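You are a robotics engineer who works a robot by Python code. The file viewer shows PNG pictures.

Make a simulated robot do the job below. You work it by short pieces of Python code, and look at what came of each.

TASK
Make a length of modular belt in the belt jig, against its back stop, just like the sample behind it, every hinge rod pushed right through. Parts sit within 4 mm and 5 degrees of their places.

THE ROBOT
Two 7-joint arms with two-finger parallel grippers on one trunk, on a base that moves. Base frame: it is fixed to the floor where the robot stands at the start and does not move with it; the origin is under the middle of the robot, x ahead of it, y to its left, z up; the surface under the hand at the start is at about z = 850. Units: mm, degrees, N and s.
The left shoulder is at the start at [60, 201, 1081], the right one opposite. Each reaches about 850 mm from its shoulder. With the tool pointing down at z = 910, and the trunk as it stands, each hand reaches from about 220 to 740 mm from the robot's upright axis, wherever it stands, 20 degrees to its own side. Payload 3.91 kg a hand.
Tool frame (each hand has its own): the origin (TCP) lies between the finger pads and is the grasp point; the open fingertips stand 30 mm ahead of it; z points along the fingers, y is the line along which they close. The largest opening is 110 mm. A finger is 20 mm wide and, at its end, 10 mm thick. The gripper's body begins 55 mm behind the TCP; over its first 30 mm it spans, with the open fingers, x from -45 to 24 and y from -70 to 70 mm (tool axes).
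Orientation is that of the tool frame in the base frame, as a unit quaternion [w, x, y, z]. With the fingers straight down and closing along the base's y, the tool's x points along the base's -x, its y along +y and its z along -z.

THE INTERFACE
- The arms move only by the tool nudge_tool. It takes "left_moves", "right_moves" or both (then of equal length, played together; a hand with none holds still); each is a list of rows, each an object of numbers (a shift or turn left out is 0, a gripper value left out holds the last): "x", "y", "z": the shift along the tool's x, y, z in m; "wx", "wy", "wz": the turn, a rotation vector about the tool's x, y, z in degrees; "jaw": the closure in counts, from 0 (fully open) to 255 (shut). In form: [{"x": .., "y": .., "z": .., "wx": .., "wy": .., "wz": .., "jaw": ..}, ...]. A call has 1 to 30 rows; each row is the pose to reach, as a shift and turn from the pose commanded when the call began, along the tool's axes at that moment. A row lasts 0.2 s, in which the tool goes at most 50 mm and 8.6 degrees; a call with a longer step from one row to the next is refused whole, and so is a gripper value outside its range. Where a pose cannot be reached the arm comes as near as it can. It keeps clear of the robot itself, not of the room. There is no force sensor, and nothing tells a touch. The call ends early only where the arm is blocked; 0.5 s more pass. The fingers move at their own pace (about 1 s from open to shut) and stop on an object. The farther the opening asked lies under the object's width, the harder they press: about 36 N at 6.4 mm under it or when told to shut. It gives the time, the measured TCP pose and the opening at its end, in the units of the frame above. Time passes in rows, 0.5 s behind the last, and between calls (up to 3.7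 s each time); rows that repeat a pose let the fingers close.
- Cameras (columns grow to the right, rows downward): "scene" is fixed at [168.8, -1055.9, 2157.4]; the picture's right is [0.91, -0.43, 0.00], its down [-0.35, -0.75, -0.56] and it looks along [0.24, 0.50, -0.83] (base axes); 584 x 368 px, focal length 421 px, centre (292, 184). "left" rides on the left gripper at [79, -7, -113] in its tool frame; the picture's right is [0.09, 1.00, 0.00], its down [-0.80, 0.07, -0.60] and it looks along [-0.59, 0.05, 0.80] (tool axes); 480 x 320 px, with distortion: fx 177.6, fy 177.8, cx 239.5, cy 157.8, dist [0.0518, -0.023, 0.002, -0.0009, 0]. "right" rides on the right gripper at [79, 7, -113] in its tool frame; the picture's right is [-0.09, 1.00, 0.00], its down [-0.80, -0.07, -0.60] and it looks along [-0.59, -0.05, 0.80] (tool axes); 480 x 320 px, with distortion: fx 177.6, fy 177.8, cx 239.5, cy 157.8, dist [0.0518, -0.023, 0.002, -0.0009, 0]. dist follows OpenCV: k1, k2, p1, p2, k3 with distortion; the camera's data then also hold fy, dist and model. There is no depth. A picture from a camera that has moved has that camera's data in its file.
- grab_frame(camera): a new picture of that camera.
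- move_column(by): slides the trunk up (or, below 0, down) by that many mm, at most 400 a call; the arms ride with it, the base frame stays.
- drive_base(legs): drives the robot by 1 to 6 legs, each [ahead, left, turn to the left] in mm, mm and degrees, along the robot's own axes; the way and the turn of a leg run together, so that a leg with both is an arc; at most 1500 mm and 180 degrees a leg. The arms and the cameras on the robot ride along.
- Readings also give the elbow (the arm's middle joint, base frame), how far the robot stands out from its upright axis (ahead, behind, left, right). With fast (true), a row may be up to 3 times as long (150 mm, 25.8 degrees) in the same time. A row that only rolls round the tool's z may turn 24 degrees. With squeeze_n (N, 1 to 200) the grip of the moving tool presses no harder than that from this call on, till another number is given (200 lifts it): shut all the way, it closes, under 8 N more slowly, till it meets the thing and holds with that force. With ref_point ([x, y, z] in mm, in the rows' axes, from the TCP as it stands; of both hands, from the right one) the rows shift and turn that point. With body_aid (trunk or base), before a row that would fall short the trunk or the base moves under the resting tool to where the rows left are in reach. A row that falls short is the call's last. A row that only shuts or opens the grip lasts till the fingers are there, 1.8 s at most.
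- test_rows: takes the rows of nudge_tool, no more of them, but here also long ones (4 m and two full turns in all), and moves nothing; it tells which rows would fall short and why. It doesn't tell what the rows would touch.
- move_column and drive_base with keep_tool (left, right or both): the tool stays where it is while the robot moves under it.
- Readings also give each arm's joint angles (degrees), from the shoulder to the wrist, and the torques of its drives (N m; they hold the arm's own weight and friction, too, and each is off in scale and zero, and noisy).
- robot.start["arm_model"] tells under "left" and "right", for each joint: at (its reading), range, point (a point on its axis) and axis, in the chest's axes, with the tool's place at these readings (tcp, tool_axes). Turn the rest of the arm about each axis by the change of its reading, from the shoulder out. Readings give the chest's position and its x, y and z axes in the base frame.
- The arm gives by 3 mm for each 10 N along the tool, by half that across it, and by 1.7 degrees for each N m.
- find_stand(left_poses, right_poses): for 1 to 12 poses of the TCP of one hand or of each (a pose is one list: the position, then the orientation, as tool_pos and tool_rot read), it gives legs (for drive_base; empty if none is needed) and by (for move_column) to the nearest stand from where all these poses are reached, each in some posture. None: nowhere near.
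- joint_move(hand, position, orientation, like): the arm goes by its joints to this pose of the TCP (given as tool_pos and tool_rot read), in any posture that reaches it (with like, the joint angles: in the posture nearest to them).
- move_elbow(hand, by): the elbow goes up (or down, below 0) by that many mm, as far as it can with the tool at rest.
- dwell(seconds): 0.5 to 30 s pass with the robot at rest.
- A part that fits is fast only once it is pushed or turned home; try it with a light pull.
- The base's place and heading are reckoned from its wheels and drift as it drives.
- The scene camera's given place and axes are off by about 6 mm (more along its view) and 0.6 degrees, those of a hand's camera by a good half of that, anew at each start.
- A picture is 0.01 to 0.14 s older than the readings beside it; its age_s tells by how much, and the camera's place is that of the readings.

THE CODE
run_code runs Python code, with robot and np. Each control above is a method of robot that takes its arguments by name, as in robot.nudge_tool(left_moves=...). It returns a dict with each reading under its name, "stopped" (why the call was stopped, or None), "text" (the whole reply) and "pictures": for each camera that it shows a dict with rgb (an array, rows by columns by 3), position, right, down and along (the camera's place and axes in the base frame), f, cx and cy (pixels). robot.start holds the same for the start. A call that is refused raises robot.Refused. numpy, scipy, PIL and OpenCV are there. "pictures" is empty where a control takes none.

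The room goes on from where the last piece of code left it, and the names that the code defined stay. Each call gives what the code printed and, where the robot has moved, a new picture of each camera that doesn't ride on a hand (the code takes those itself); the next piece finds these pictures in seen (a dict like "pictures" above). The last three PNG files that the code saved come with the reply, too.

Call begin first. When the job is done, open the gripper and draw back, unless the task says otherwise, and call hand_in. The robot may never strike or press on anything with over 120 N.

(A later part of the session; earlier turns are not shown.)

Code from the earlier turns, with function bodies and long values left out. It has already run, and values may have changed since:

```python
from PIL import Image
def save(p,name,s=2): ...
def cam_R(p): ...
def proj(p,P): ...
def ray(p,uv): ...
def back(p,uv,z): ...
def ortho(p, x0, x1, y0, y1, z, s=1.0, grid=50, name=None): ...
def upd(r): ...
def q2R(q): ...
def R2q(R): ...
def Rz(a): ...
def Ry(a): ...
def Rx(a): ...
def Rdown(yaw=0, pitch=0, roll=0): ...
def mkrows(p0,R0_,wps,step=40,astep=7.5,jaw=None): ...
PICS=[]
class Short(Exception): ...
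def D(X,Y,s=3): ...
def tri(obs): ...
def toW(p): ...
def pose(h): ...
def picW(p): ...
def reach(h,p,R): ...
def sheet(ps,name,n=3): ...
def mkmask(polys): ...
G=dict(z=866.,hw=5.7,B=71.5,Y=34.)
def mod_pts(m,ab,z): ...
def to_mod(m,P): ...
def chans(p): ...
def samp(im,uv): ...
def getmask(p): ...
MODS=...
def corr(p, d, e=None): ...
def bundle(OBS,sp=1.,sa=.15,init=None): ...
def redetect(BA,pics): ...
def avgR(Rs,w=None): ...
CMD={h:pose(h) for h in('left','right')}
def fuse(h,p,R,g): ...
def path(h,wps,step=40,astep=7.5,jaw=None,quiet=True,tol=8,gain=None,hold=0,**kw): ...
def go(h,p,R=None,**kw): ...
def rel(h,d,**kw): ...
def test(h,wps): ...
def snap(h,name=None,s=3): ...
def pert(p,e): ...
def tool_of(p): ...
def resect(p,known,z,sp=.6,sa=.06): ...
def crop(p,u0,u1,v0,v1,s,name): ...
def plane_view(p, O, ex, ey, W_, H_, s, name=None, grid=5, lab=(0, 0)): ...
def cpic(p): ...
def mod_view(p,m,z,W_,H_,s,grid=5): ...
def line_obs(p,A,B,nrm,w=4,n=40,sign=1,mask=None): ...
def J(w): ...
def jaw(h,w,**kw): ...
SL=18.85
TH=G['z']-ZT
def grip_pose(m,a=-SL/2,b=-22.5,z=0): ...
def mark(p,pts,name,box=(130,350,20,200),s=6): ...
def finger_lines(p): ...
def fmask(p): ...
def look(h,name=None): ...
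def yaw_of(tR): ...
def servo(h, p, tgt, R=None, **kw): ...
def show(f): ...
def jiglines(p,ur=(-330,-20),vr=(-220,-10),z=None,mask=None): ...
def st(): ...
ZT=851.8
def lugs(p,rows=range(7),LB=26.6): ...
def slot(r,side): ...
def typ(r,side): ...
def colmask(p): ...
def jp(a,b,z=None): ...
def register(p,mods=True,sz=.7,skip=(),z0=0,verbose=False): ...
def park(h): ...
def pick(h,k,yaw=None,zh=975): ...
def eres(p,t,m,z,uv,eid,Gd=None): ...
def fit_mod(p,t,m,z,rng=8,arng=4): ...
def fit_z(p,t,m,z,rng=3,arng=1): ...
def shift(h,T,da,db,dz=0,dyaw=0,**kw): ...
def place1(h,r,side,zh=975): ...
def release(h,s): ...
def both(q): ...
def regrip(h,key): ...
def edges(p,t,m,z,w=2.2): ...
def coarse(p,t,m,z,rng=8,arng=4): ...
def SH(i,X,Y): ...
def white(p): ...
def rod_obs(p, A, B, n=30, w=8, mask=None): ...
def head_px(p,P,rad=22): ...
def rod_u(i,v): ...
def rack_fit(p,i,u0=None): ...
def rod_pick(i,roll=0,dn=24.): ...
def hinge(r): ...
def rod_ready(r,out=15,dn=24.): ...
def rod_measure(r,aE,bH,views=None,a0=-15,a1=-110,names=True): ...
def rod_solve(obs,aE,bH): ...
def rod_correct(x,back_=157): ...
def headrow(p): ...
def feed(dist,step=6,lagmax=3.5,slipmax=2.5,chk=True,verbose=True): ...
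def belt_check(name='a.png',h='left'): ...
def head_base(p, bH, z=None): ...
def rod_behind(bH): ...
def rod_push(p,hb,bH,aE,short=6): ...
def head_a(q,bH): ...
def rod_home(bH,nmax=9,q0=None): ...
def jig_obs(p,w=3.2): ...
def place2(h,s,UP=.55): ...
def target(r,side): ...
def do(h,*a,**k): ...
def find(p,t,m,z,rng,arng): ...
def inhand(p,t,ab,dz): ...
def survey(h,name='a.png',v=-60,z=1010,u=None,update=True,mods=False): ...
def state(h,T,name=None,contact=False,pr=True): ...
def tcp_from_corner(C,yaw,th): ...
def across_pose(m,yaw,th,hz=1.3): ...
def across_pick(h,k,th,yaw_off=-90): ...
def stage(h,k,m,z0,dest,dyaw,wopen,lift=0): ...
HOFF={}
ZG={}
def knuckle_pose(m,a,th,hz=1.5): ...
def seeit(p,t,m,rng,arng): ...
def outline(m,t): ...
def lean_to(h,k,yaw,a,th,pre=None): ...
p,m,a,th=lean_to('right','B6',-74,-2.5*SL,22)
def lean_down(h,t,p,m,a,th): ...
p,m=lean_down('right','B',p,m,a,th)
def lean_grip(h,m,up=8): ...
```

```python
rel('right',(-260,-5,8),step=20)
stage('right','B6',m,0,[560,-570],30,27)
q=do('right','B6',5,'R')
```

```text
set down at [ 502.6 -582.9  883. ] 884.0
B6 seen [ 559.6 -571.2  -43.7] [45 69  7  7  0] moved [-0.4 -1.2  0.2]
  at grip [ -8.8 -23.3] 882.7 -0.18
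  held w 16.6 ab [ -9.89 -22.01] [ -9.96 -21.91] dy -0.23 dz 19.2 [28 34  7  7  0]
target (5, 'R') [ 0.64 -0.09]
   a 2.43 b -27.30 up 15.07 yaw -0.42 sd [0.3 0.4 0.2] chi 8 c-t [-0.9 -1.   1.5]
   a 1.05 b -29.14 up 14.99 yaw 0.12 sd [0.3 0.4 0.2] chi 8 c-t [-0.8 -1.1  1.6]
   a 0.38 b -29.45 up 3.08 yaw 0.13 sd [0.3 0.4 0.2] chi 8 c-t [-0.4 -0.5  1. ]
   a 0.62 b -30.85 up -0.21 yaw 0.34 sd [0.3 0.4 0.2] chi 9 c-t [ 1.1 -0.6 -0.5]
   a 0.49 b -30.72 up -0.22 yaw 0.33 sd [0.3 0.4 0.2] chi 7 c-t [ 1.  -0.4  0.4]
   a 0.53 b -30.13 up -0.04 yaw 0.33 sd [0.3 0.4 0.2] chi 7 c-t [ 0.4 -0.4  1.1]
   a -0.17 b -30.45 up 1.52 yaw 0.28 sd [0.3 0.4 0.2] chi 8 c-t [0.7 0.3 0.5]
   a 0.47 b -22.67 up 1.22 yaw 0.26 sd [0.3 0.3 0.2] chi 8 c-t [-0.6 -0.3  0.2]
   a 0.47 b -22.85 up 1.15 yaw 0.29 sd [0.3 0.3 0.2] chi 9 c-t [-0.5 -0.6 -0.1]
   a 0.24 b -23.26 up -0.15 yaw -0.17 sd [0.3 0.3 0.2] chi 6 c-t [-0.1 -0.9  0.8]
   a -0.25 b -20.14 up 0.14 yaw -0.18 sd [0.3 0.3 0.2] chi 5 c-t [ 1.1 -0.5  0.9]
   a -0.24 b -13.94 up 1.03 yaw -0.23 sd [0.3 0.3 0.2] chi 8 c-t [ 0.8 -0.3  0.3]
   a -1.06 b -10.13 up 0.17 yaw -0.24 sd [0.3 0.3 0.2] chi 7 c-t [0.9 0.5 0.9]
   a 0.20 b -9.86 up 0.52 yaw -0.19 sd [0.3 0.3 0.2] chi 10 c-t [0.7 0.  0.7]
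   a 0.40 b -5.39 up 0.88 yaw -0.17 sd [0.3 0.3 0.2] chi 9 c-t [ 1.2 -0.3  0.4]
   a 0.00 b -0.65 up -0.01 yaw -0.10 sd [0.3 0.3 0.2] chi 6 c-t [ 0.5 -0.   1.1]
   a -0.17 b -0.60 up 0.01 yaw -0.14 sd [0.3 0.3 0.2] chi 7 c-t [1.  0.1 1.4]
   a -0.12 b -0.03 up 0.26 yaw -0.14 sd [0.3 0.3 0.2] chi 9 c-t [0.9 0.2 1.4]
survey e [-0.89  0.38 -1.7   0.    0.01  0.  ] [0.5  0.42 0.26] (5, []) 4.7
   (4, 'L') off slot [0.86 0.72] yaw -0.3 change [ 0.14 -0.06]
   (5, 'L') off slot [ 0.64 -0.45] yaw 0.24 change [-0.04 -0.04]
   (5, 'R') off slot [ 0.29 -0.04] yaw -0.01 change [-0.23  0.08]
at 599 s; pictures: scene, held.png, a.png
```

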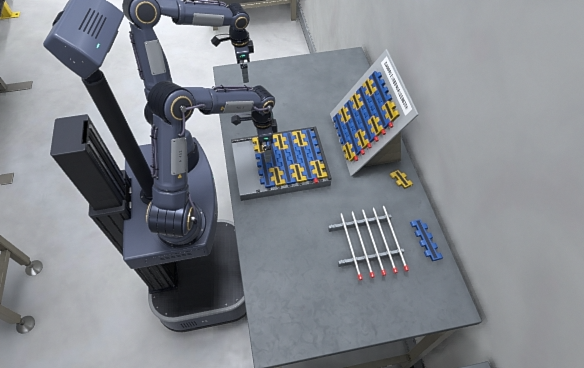

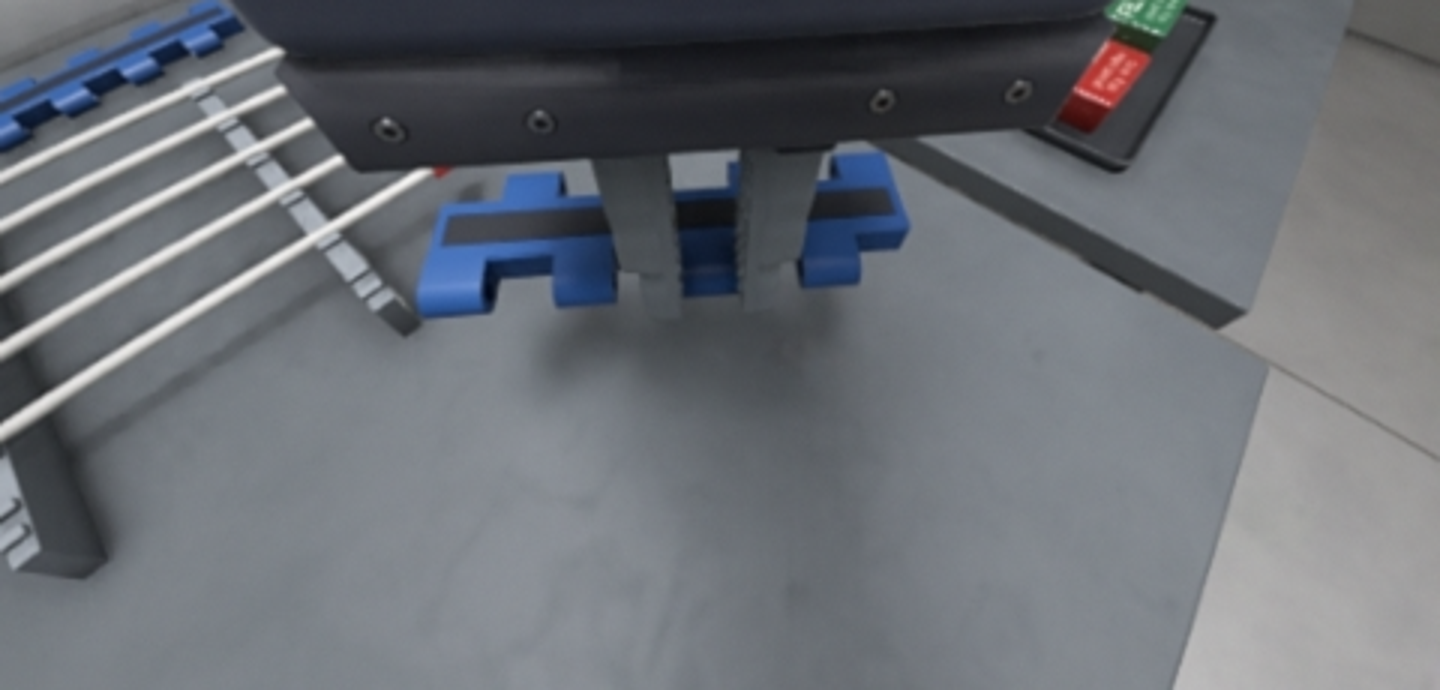

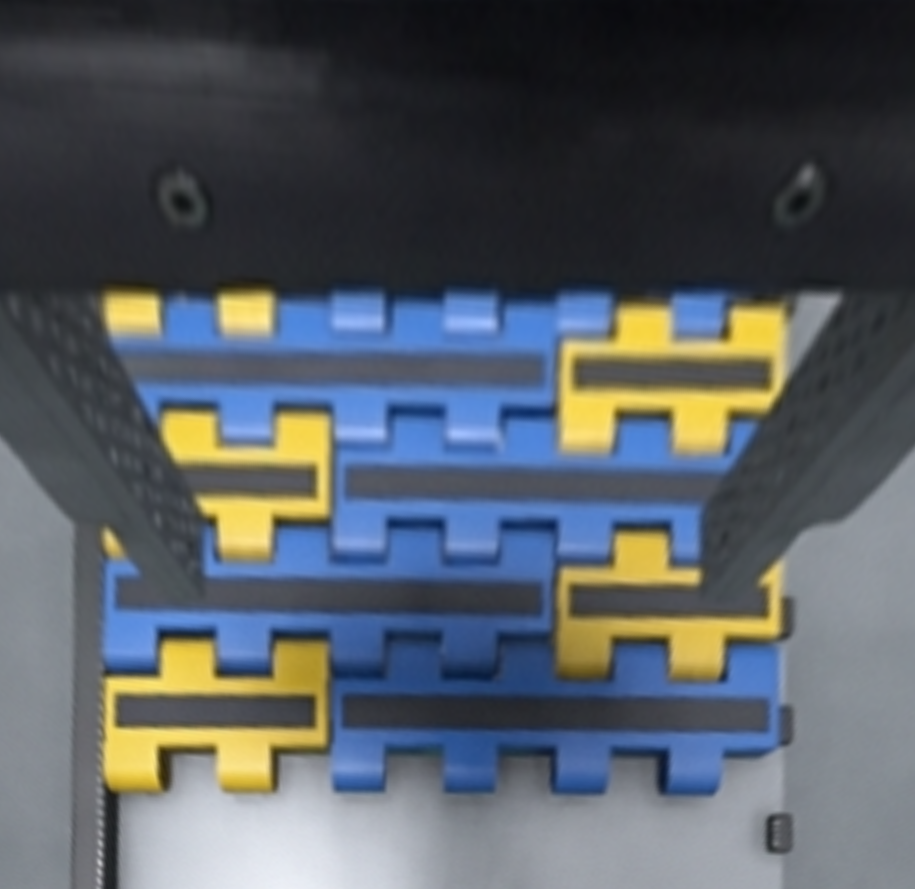

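```python
go('right',[640,-400,1050],Rdown(0,25))
print(reach('right',[880,-450,1030],Rdown(3,40)))
go('right',[880,-450,1030],Rdown(3,40),step=30)
p=look('right','c.png'); m,n=seeit(p,'B',MODS['B7'],6,3); print(m,n); MODS['B7']=m
mark(p,[outline(m,'B')],'a.png',(130,350,0,150))
```

```text
(True, 'every row is in reach')
[ 979.75540514 -462.55401204    3.07452811] [69 69  7  7  0]
at 604 s; pictures: scene, c.png, a.png
```

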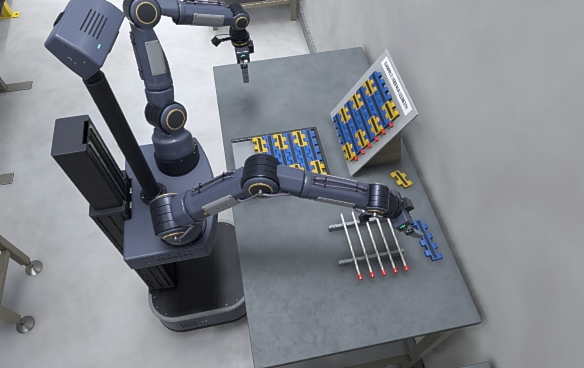

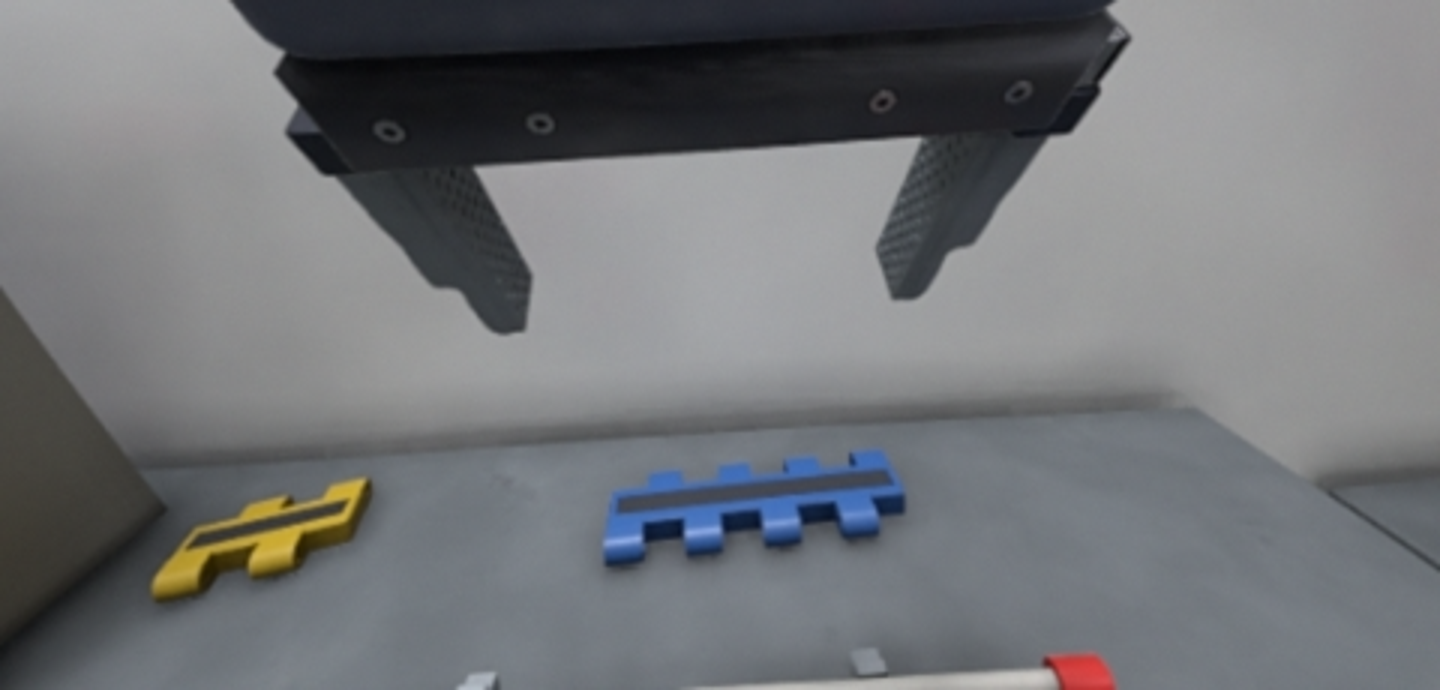

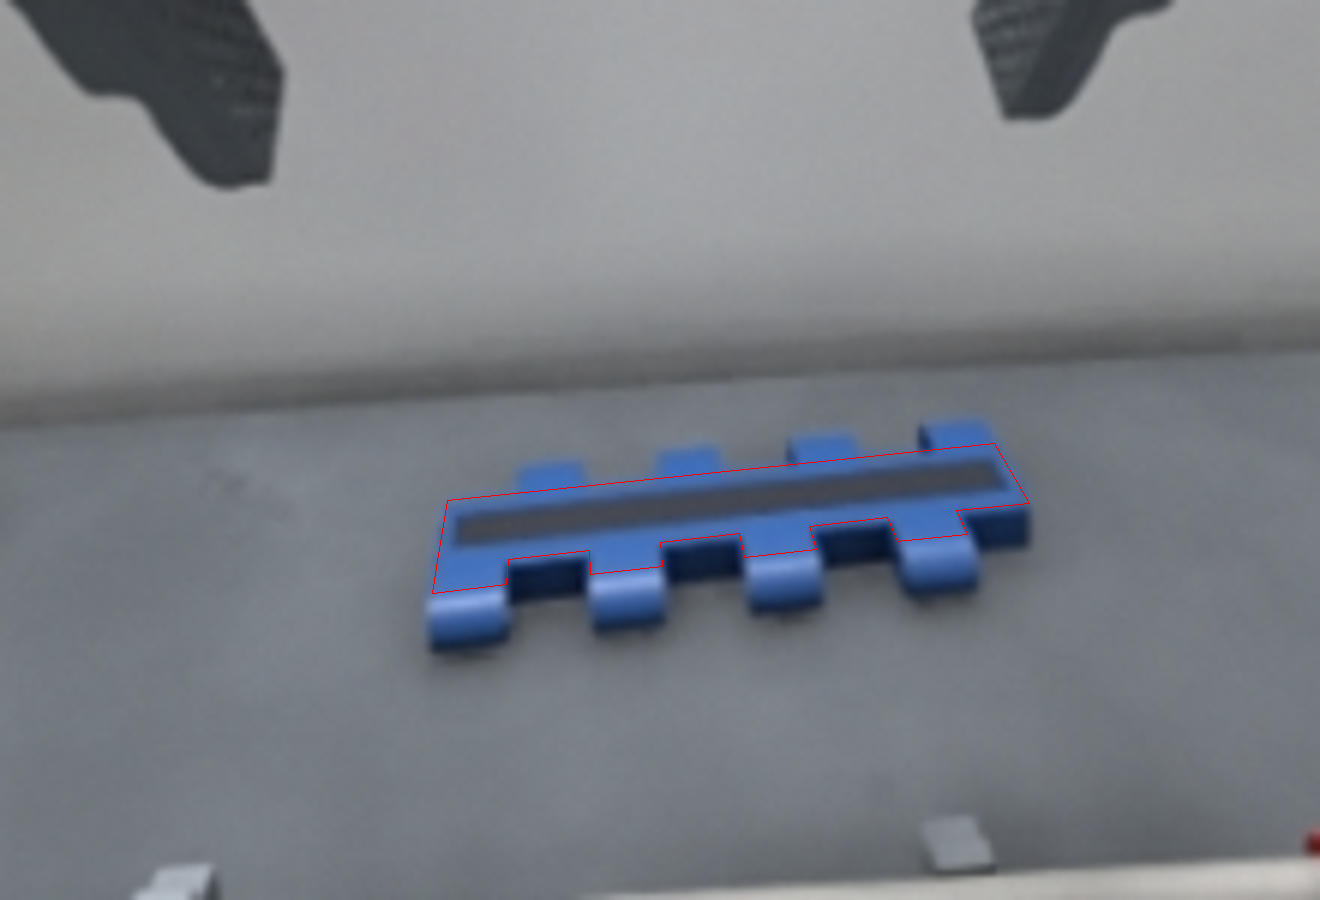

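```python
m7,n=seeit(p,'Y',MODS['Y7'],6,3); print(m7,n); MODS['Y7']=m7
def lean_down2(h,t,m,a,th):
    P,R=knuckle_pose(m,a,th)
    ok=test(h,[(P+[-20,0,50],R),(P+[-3,0,18],R),(P,R)]); print(ok)
    if not ok.startswith('every'): raise Short('reach')
    go(h,P+[-20,0,50],R,jaw=J(27),step=20)
    for dd in([-3,0,18],[0,0,1.5],None,None,None):
        p=look(h); m2,n=seeit(p,t,m,3,1); ab=to_mod(m,m2)
        if n is not None: m=np.r_[mod_pts(m,np.array([ab[0],ab[1]*.25]),0)[:2],m[2]]
        P,R=knuckle_pose(m,a,th); d=P-tool_of(p)[0]; dl=Rz(m[2]).T@d; print('module',ab.round(1),n,'off',dl.round(1))
        if dd is not None: servo(h,p,P+dd,R,step=8); continue
        if abs(dl[0])<1 and abs(dl[1])<1.5 and abs(dl[2])<.7: break
        rel(h,np.clip(d,-3,3)*.7)
    p=look(h); mark(p,[outline(m,t)]+finger_lines(p),'b.png'); return p,m
p,m=lean_down2('right','B',MODS['B7'].copy(),-SL/2,42)
```

```text
[ 981.84412123 -212.02564082   15.26528181] [26 31  2  7  7]
every row is in reach
module [-0.3 -0.7] [67 69  7  7  0] off [ 19.3   1.  -49.5]
module [ 1.2 -2.9] None off [  2.6  -1.8 -18.2]
module [0.5 1.4] [12 28  0  3  0] off [ 0.3  0.5 -3.3]
module [0.9 1.1] None off [-0.2  0.8 -2.1]
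module [ 0.1 -1. ] None off [-0.7  0.3  0.5]
at 609 s; pictures: scene, b.png
```

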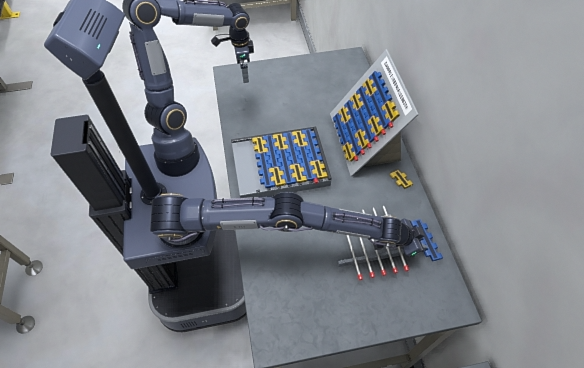

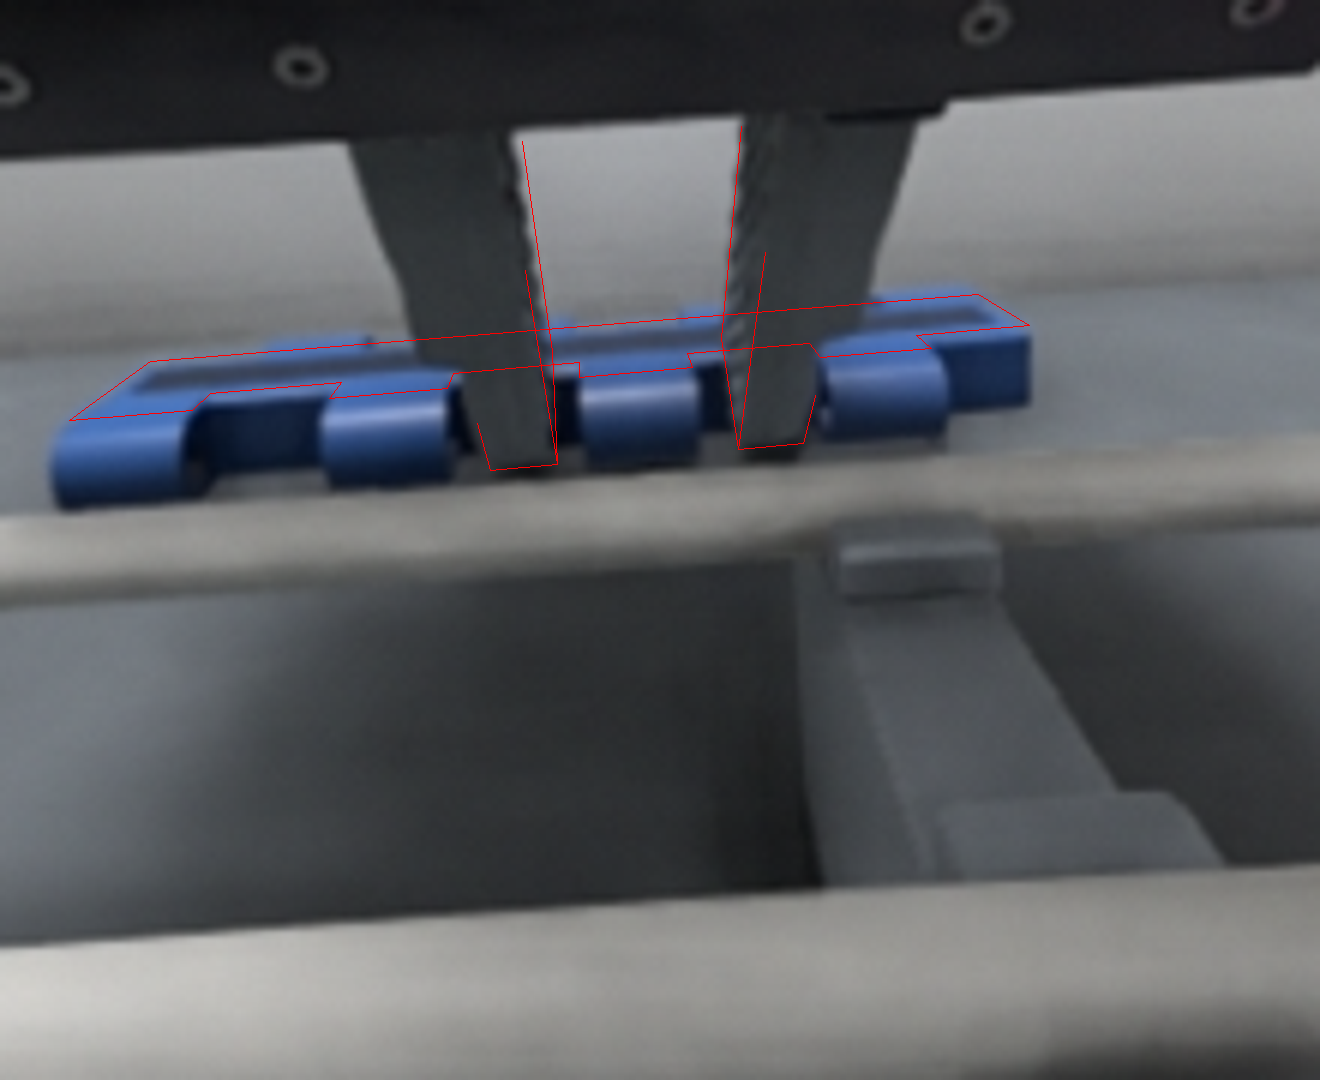

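```python
lean_grip('right',m)
```

```text
width 16.8
at 611 s; pictures: scene, a.png
```

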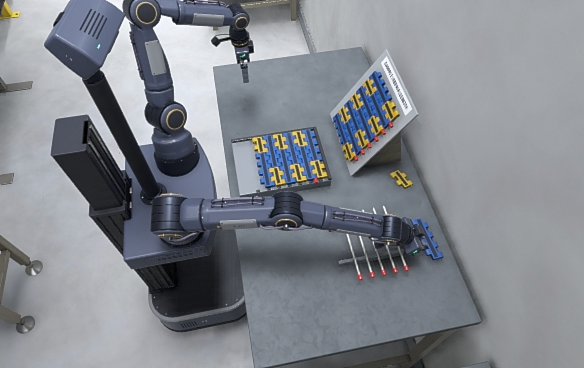

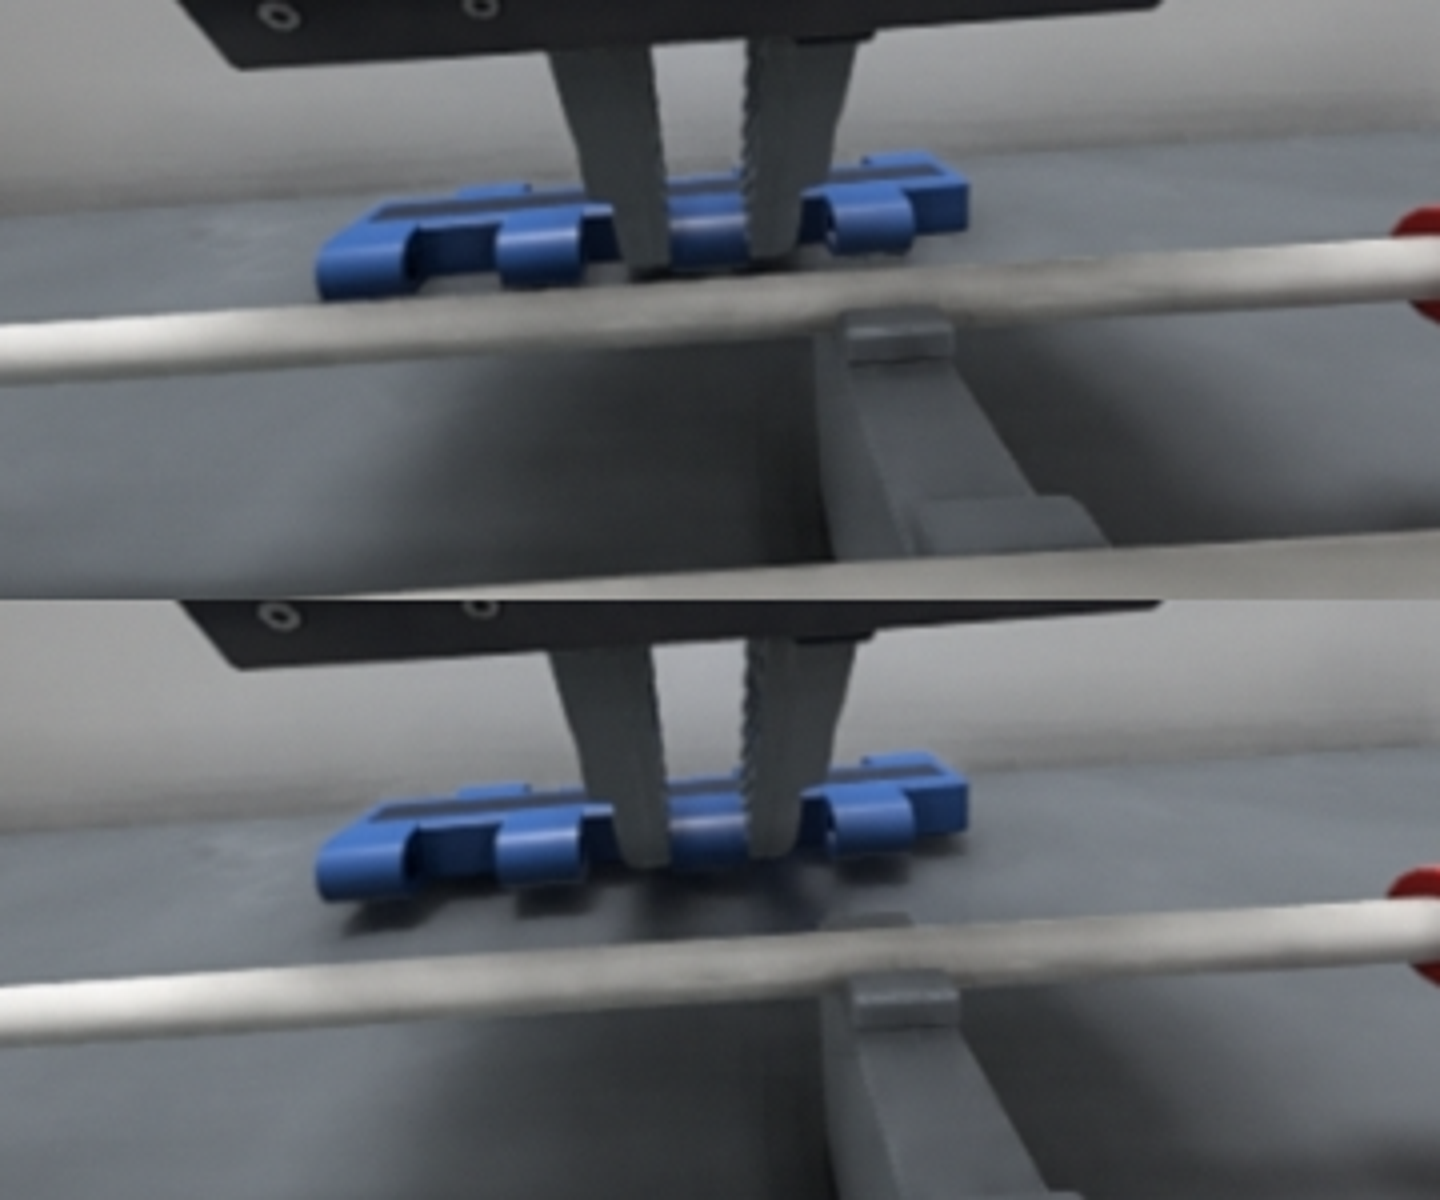

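```python
rel('right',(-20,0,60),step=15)
c,cR=CMD['right']; print(test('right',[([555,-490,c[2]],cR),([555,-490,883],cR)]))
go('right',[555,-490,c[2]],step=25)
look('right','b.png')
stage('right','B7',m,0,[590,-480],0,27)
```

```text
every row is in reach
set down at [ 555.7 -491.3  881.4] 881.5
at 622 s; pictures: scene, b.png
```

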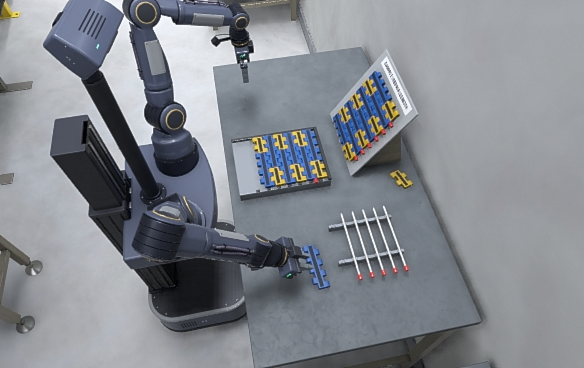

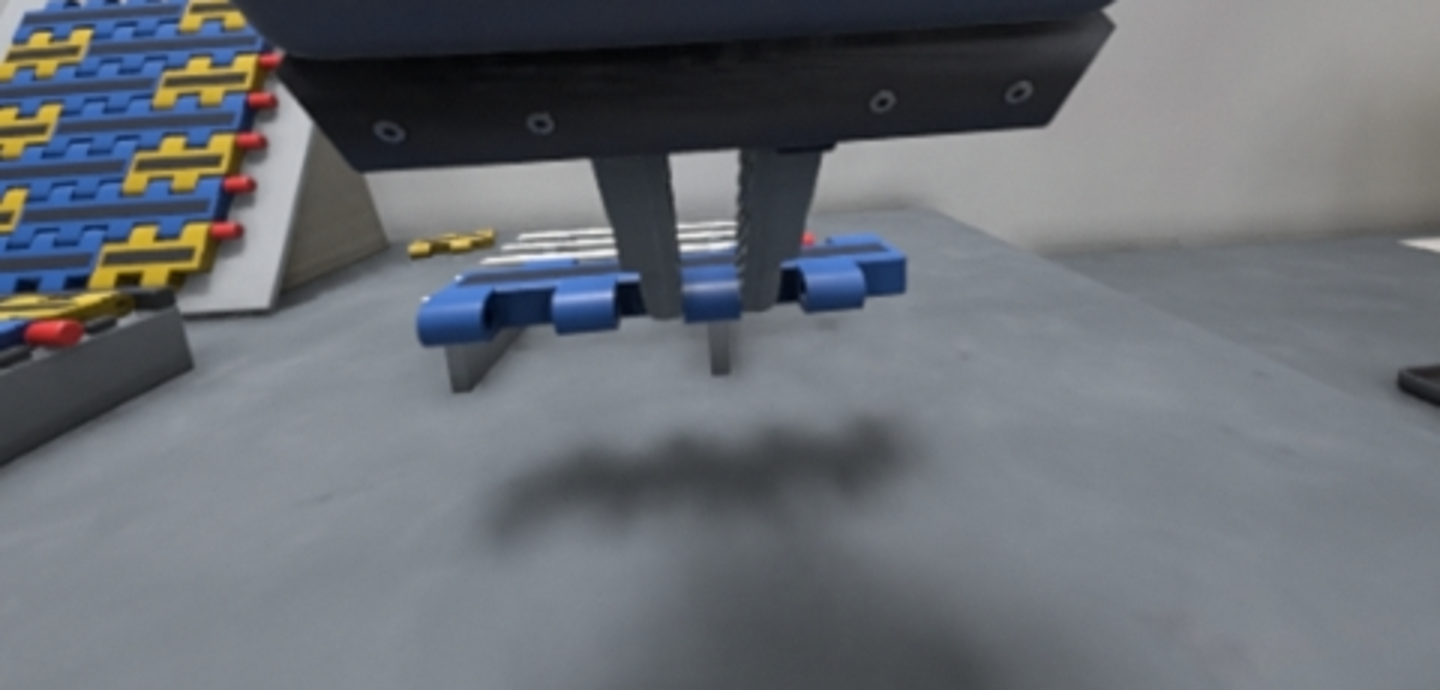

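```python
p=PICS[-1]; tp,tR=tool_of(p)
def on_x(uv,x=24):
    d=ray(p,uv)[0]@tR; o=(p['position']-tp)@tR; return (o+d*(x-o[0])/d[0]).round(1)
for uv in [D(355,170),D(1048,127),D(277,68),D(1112,25),(200/3,890/3),(1325/3,870/3),(330/3,690/3),(1175/3,650/3)]: print(on_x(uv))
go('right',[700,-330,1010],Rdown(10,40),step=30)
go('right',[880,-275,980],Rdown(15,42),step=25)
p=look('right','c.png'); m,n=seeit(p,'Y',MODS['Y7'],4,2); print(m,n); MODS['Y7']=m
```

```text
[ 24.   54.  -58.3]
[ 24.  -52.8 -57.6]
[ 24.   53.4 -76.4]
[ 24.  -52.  -75.9]
[  24.   -49.6 -100.4]
[  24.    51.  -101.7]
[ 24.  -49.1 -79.8]
[ 24.   52.3 -80.4]
[ 980.30676712 -211.5130453    15.59188737] [17 31  4  4  0]
at 626 s; pictures: scene, c.png
```

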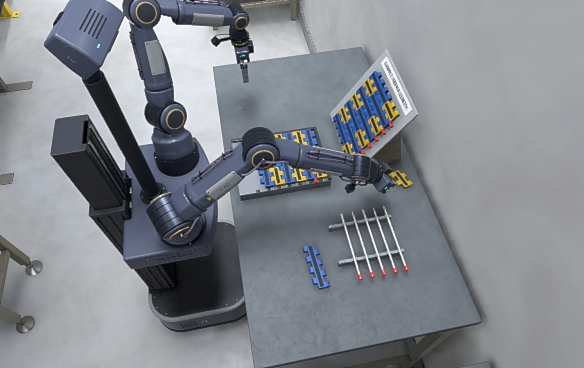

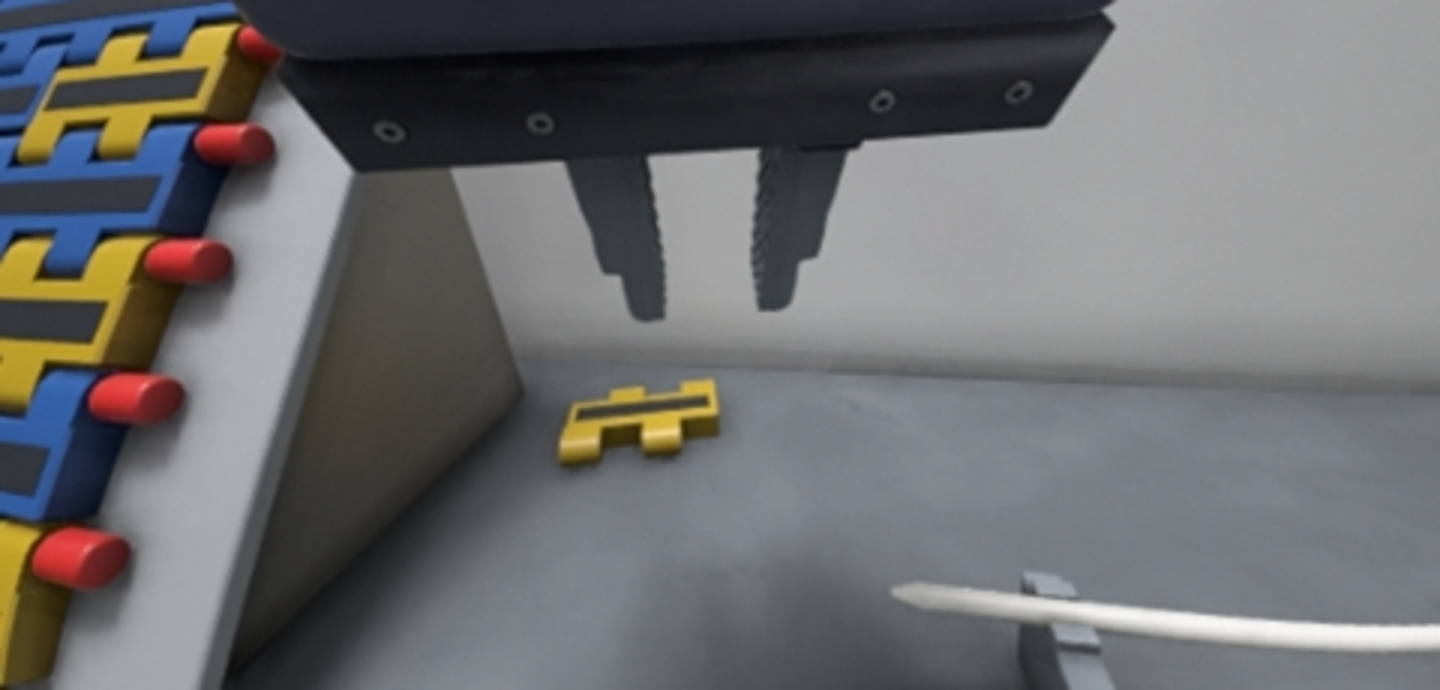

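```python
MODS['Y7'][0]+=.7
p,m=lean_down2('right','Y',MODS['Y7'].copy(),-SL/2,42)
```

```text
every row is in reach
module [ 0. -2.] [30 31  7  7  0] off [ 17.5  -5.2 -50.8]
module [-0.3  1. ] None off [  3.5  -0.8 -19. ]
module [0.2 3.2] None off [-0.3  0.4 -1.6]
module [0. 0.] None off [0.5 0.5 0.6]
at 631 s; pictures: scene, b.png
```

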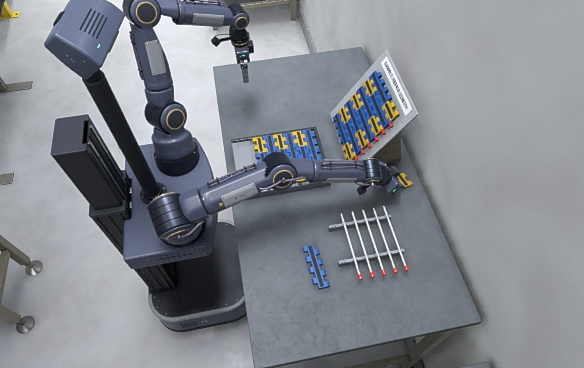

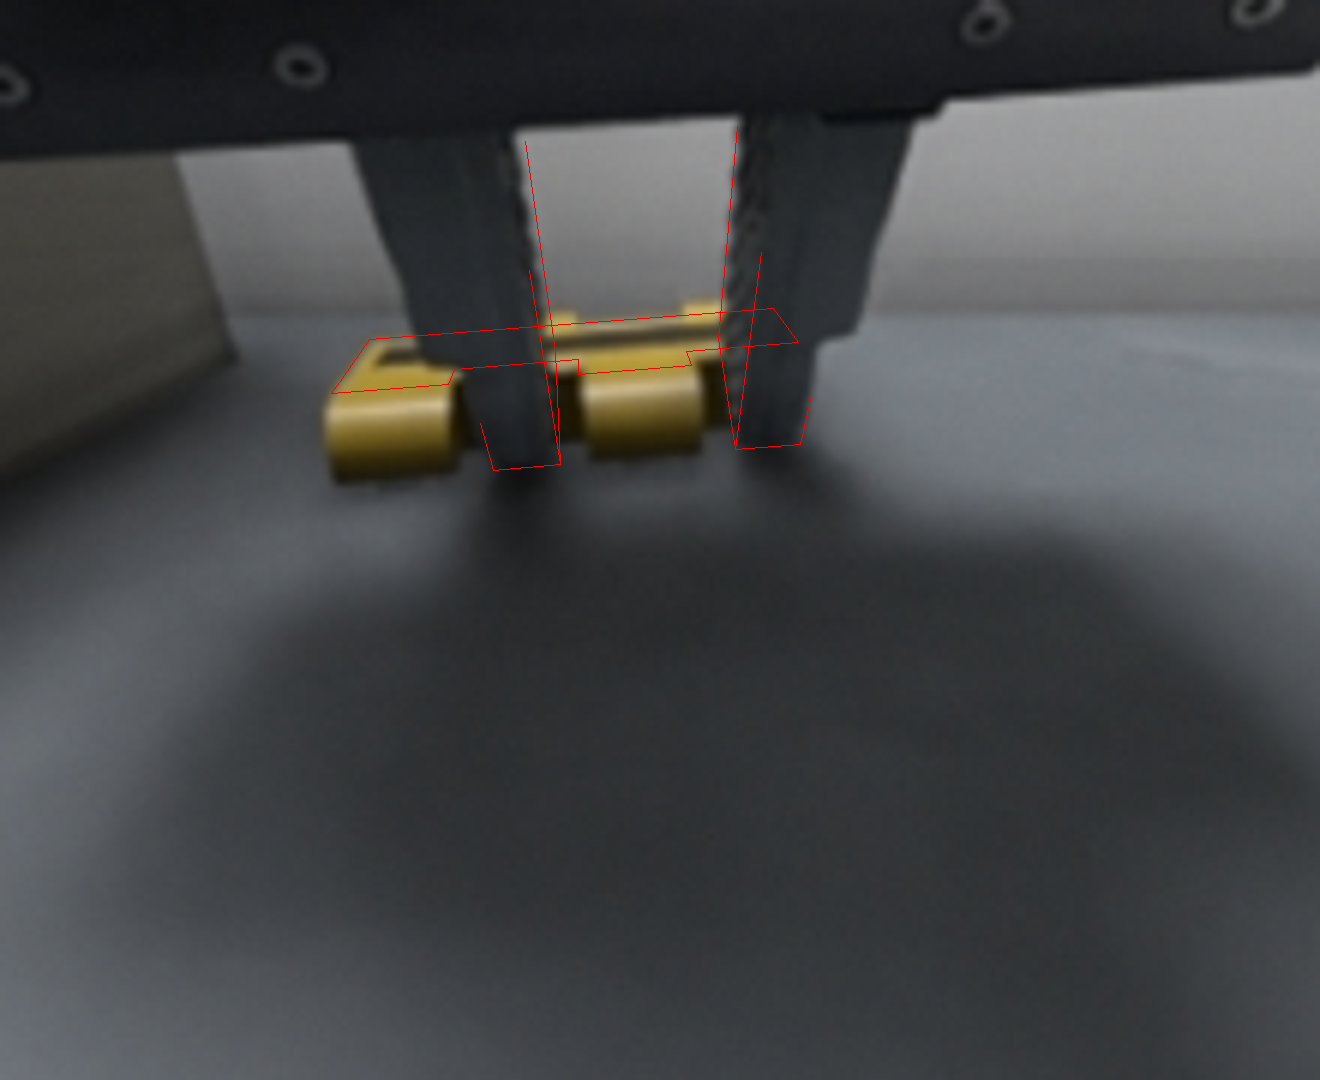

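```python
lean_grip('right',m)
rel('right',(-50,-40,55),step=15)
c,cR=CMD['right']
go('right',[700,-300,c[2]],step=25)
stage('right','Y7',m,0,[610,-300],-8,27)
```

```text
width 16.8
set down at [ 572.2 -316.2  881.4] 881.6
at 644 s; pictures: scene, a.png
```

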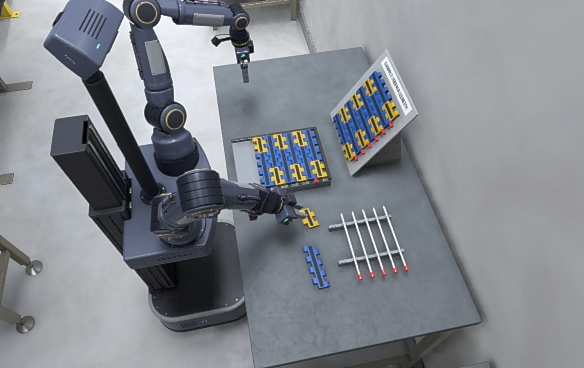

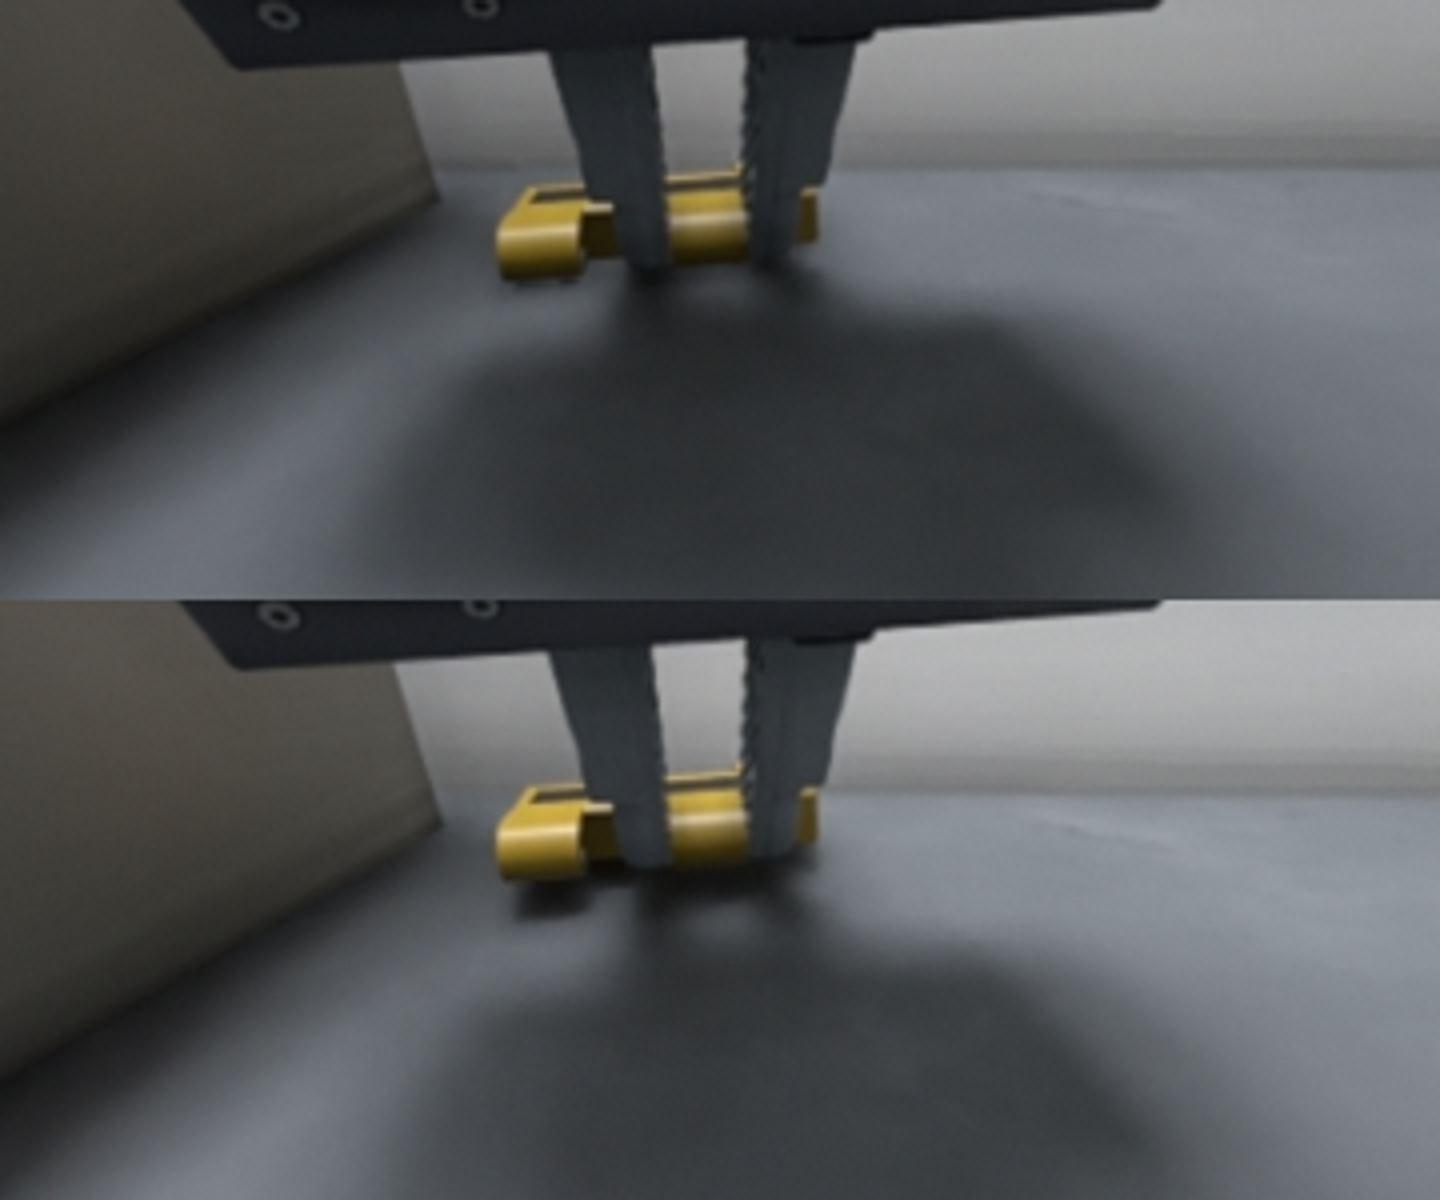

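```python
go('right',[570,-400,1000],Rdown(0,0),step=25)
for side,b0 in(('L',-19),('R',-29)):
    T=slot(6,side); print(test('right',[(grip_pose(T,-10,-23+b0,975),Rdown(T[2])),(grip_pose(T,-10,-23+b0,924),Rdown(T[2]))]))
q=do('right','B7',6,'L')
```

```text
every row is in reach
every row is in reach
B7 seen [ 592.3 -479.8    2.9] [43 69  7  7  0] moved [ 2.3  0.2 -0.2]
  at grip [ -9.5 -22. ] 885.0 0.12
  held w 17.0 ab [-10.04 -21.51] [ -9.99 -21.55] dy -0.01 dz 19.67 [29 33  7  7  0]
target (6, 'L') [ 0.74 -0.15]
   a 0.31 b -18.43 up 15.44 yaw -0.26 sd [0.4 0.4 0.3] chi 11 c-t [-0.9 -1.5  1.7]
   a -1.37 b -18.90 up 15.89 yaw -0.27 sd [0.4 0.4 0.3] chi 9 c-t [-0.9 -1.6  1.4]
   a -3.01 b -17.12 up 2.17 yaw 0.24 sd [0.4 0.4 0.2] chi 14 c-t [-2.9  0.   1.7]
   a -2.70 b -17.55 up -0.11 yaw 0.23 sd [0.4 0.4 0.2] chi 11 c-t [-2.4  0.4  0.2]
   a -2.26 b -17.52 up 0.01 yaw 0.17 sd [0.4 0.4 0.2] chi 14 c-t [-2.5  0.   1. ]
   a -1.90 b -17.55 up 0.00 yaw 0.18 sd [0.4 0.4 0.2] chi 12 c-t [-2.5 -0.3  1.9]
   a -1.78 b -17.80 up 0.15 yaw 0.18 sd [0.4 0.4 0.2] chi 13 c-t [-2.2 -0.4  2.6]
   a -1.61 b -17.95 up 2.20 yaw 0.19 sd [0.4 0.4 0.2] chi 16 c-t [-2.1 -0.6  1.5]
   a -0.88 b -17.79 up 0.63 yaw 0.21 sd [0.4 0.4 0.2] chi 14 c-t [-2.2 -0.1  2. ]
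   a 0.07 b -14.79 up 0.71 yaw 0.27 sd [0.4 0.4 0.2] chi 12 c-t [-1.6 -0.7  1.9]
   a 0.04 b -10.29 up 0.30 yaw 0.25 sd [0.4 0.4 0.2] chi 9 c-t [-1.4 -0.6  2.3]
   a 0.07 b -4.79 up 0.70 yaw 0.30 sd [0.4 0.4 0.2] chi 11 c-t [-1.6 -0.9  1.9]
   a -0.37 b -1.45 up 0.11 yaw 0.28 sd [0.4 0.4 0.2] chi 7 c-t [-1.4 -0.3  2.6]
   a 0.16 b -0.26 up 0.46 yaw 0.32 sd [0.4 0.4 0.2] chi 10 c-t [-1.4 -0.8  2.5]
survey e [ 0.09  1.09 -0.67  0.    0.    0.1 ] [0.42 0.43 0.27] (7, []) 2.9
   (5, 'L') off slot [ 0.8  -0.92] yaw 0.32 change [ 0.13 -0.49]
   (5, 'R') off slot [ 0.57 -0.44] yaw 0.04 change [ 0.16 -0.36]
   (6, 'L') off slot [ 0.84 -0.85] yaw 0.31 change [-0.05 -0.44]
at 668 s; pictures: scene, held.png, a.png
```

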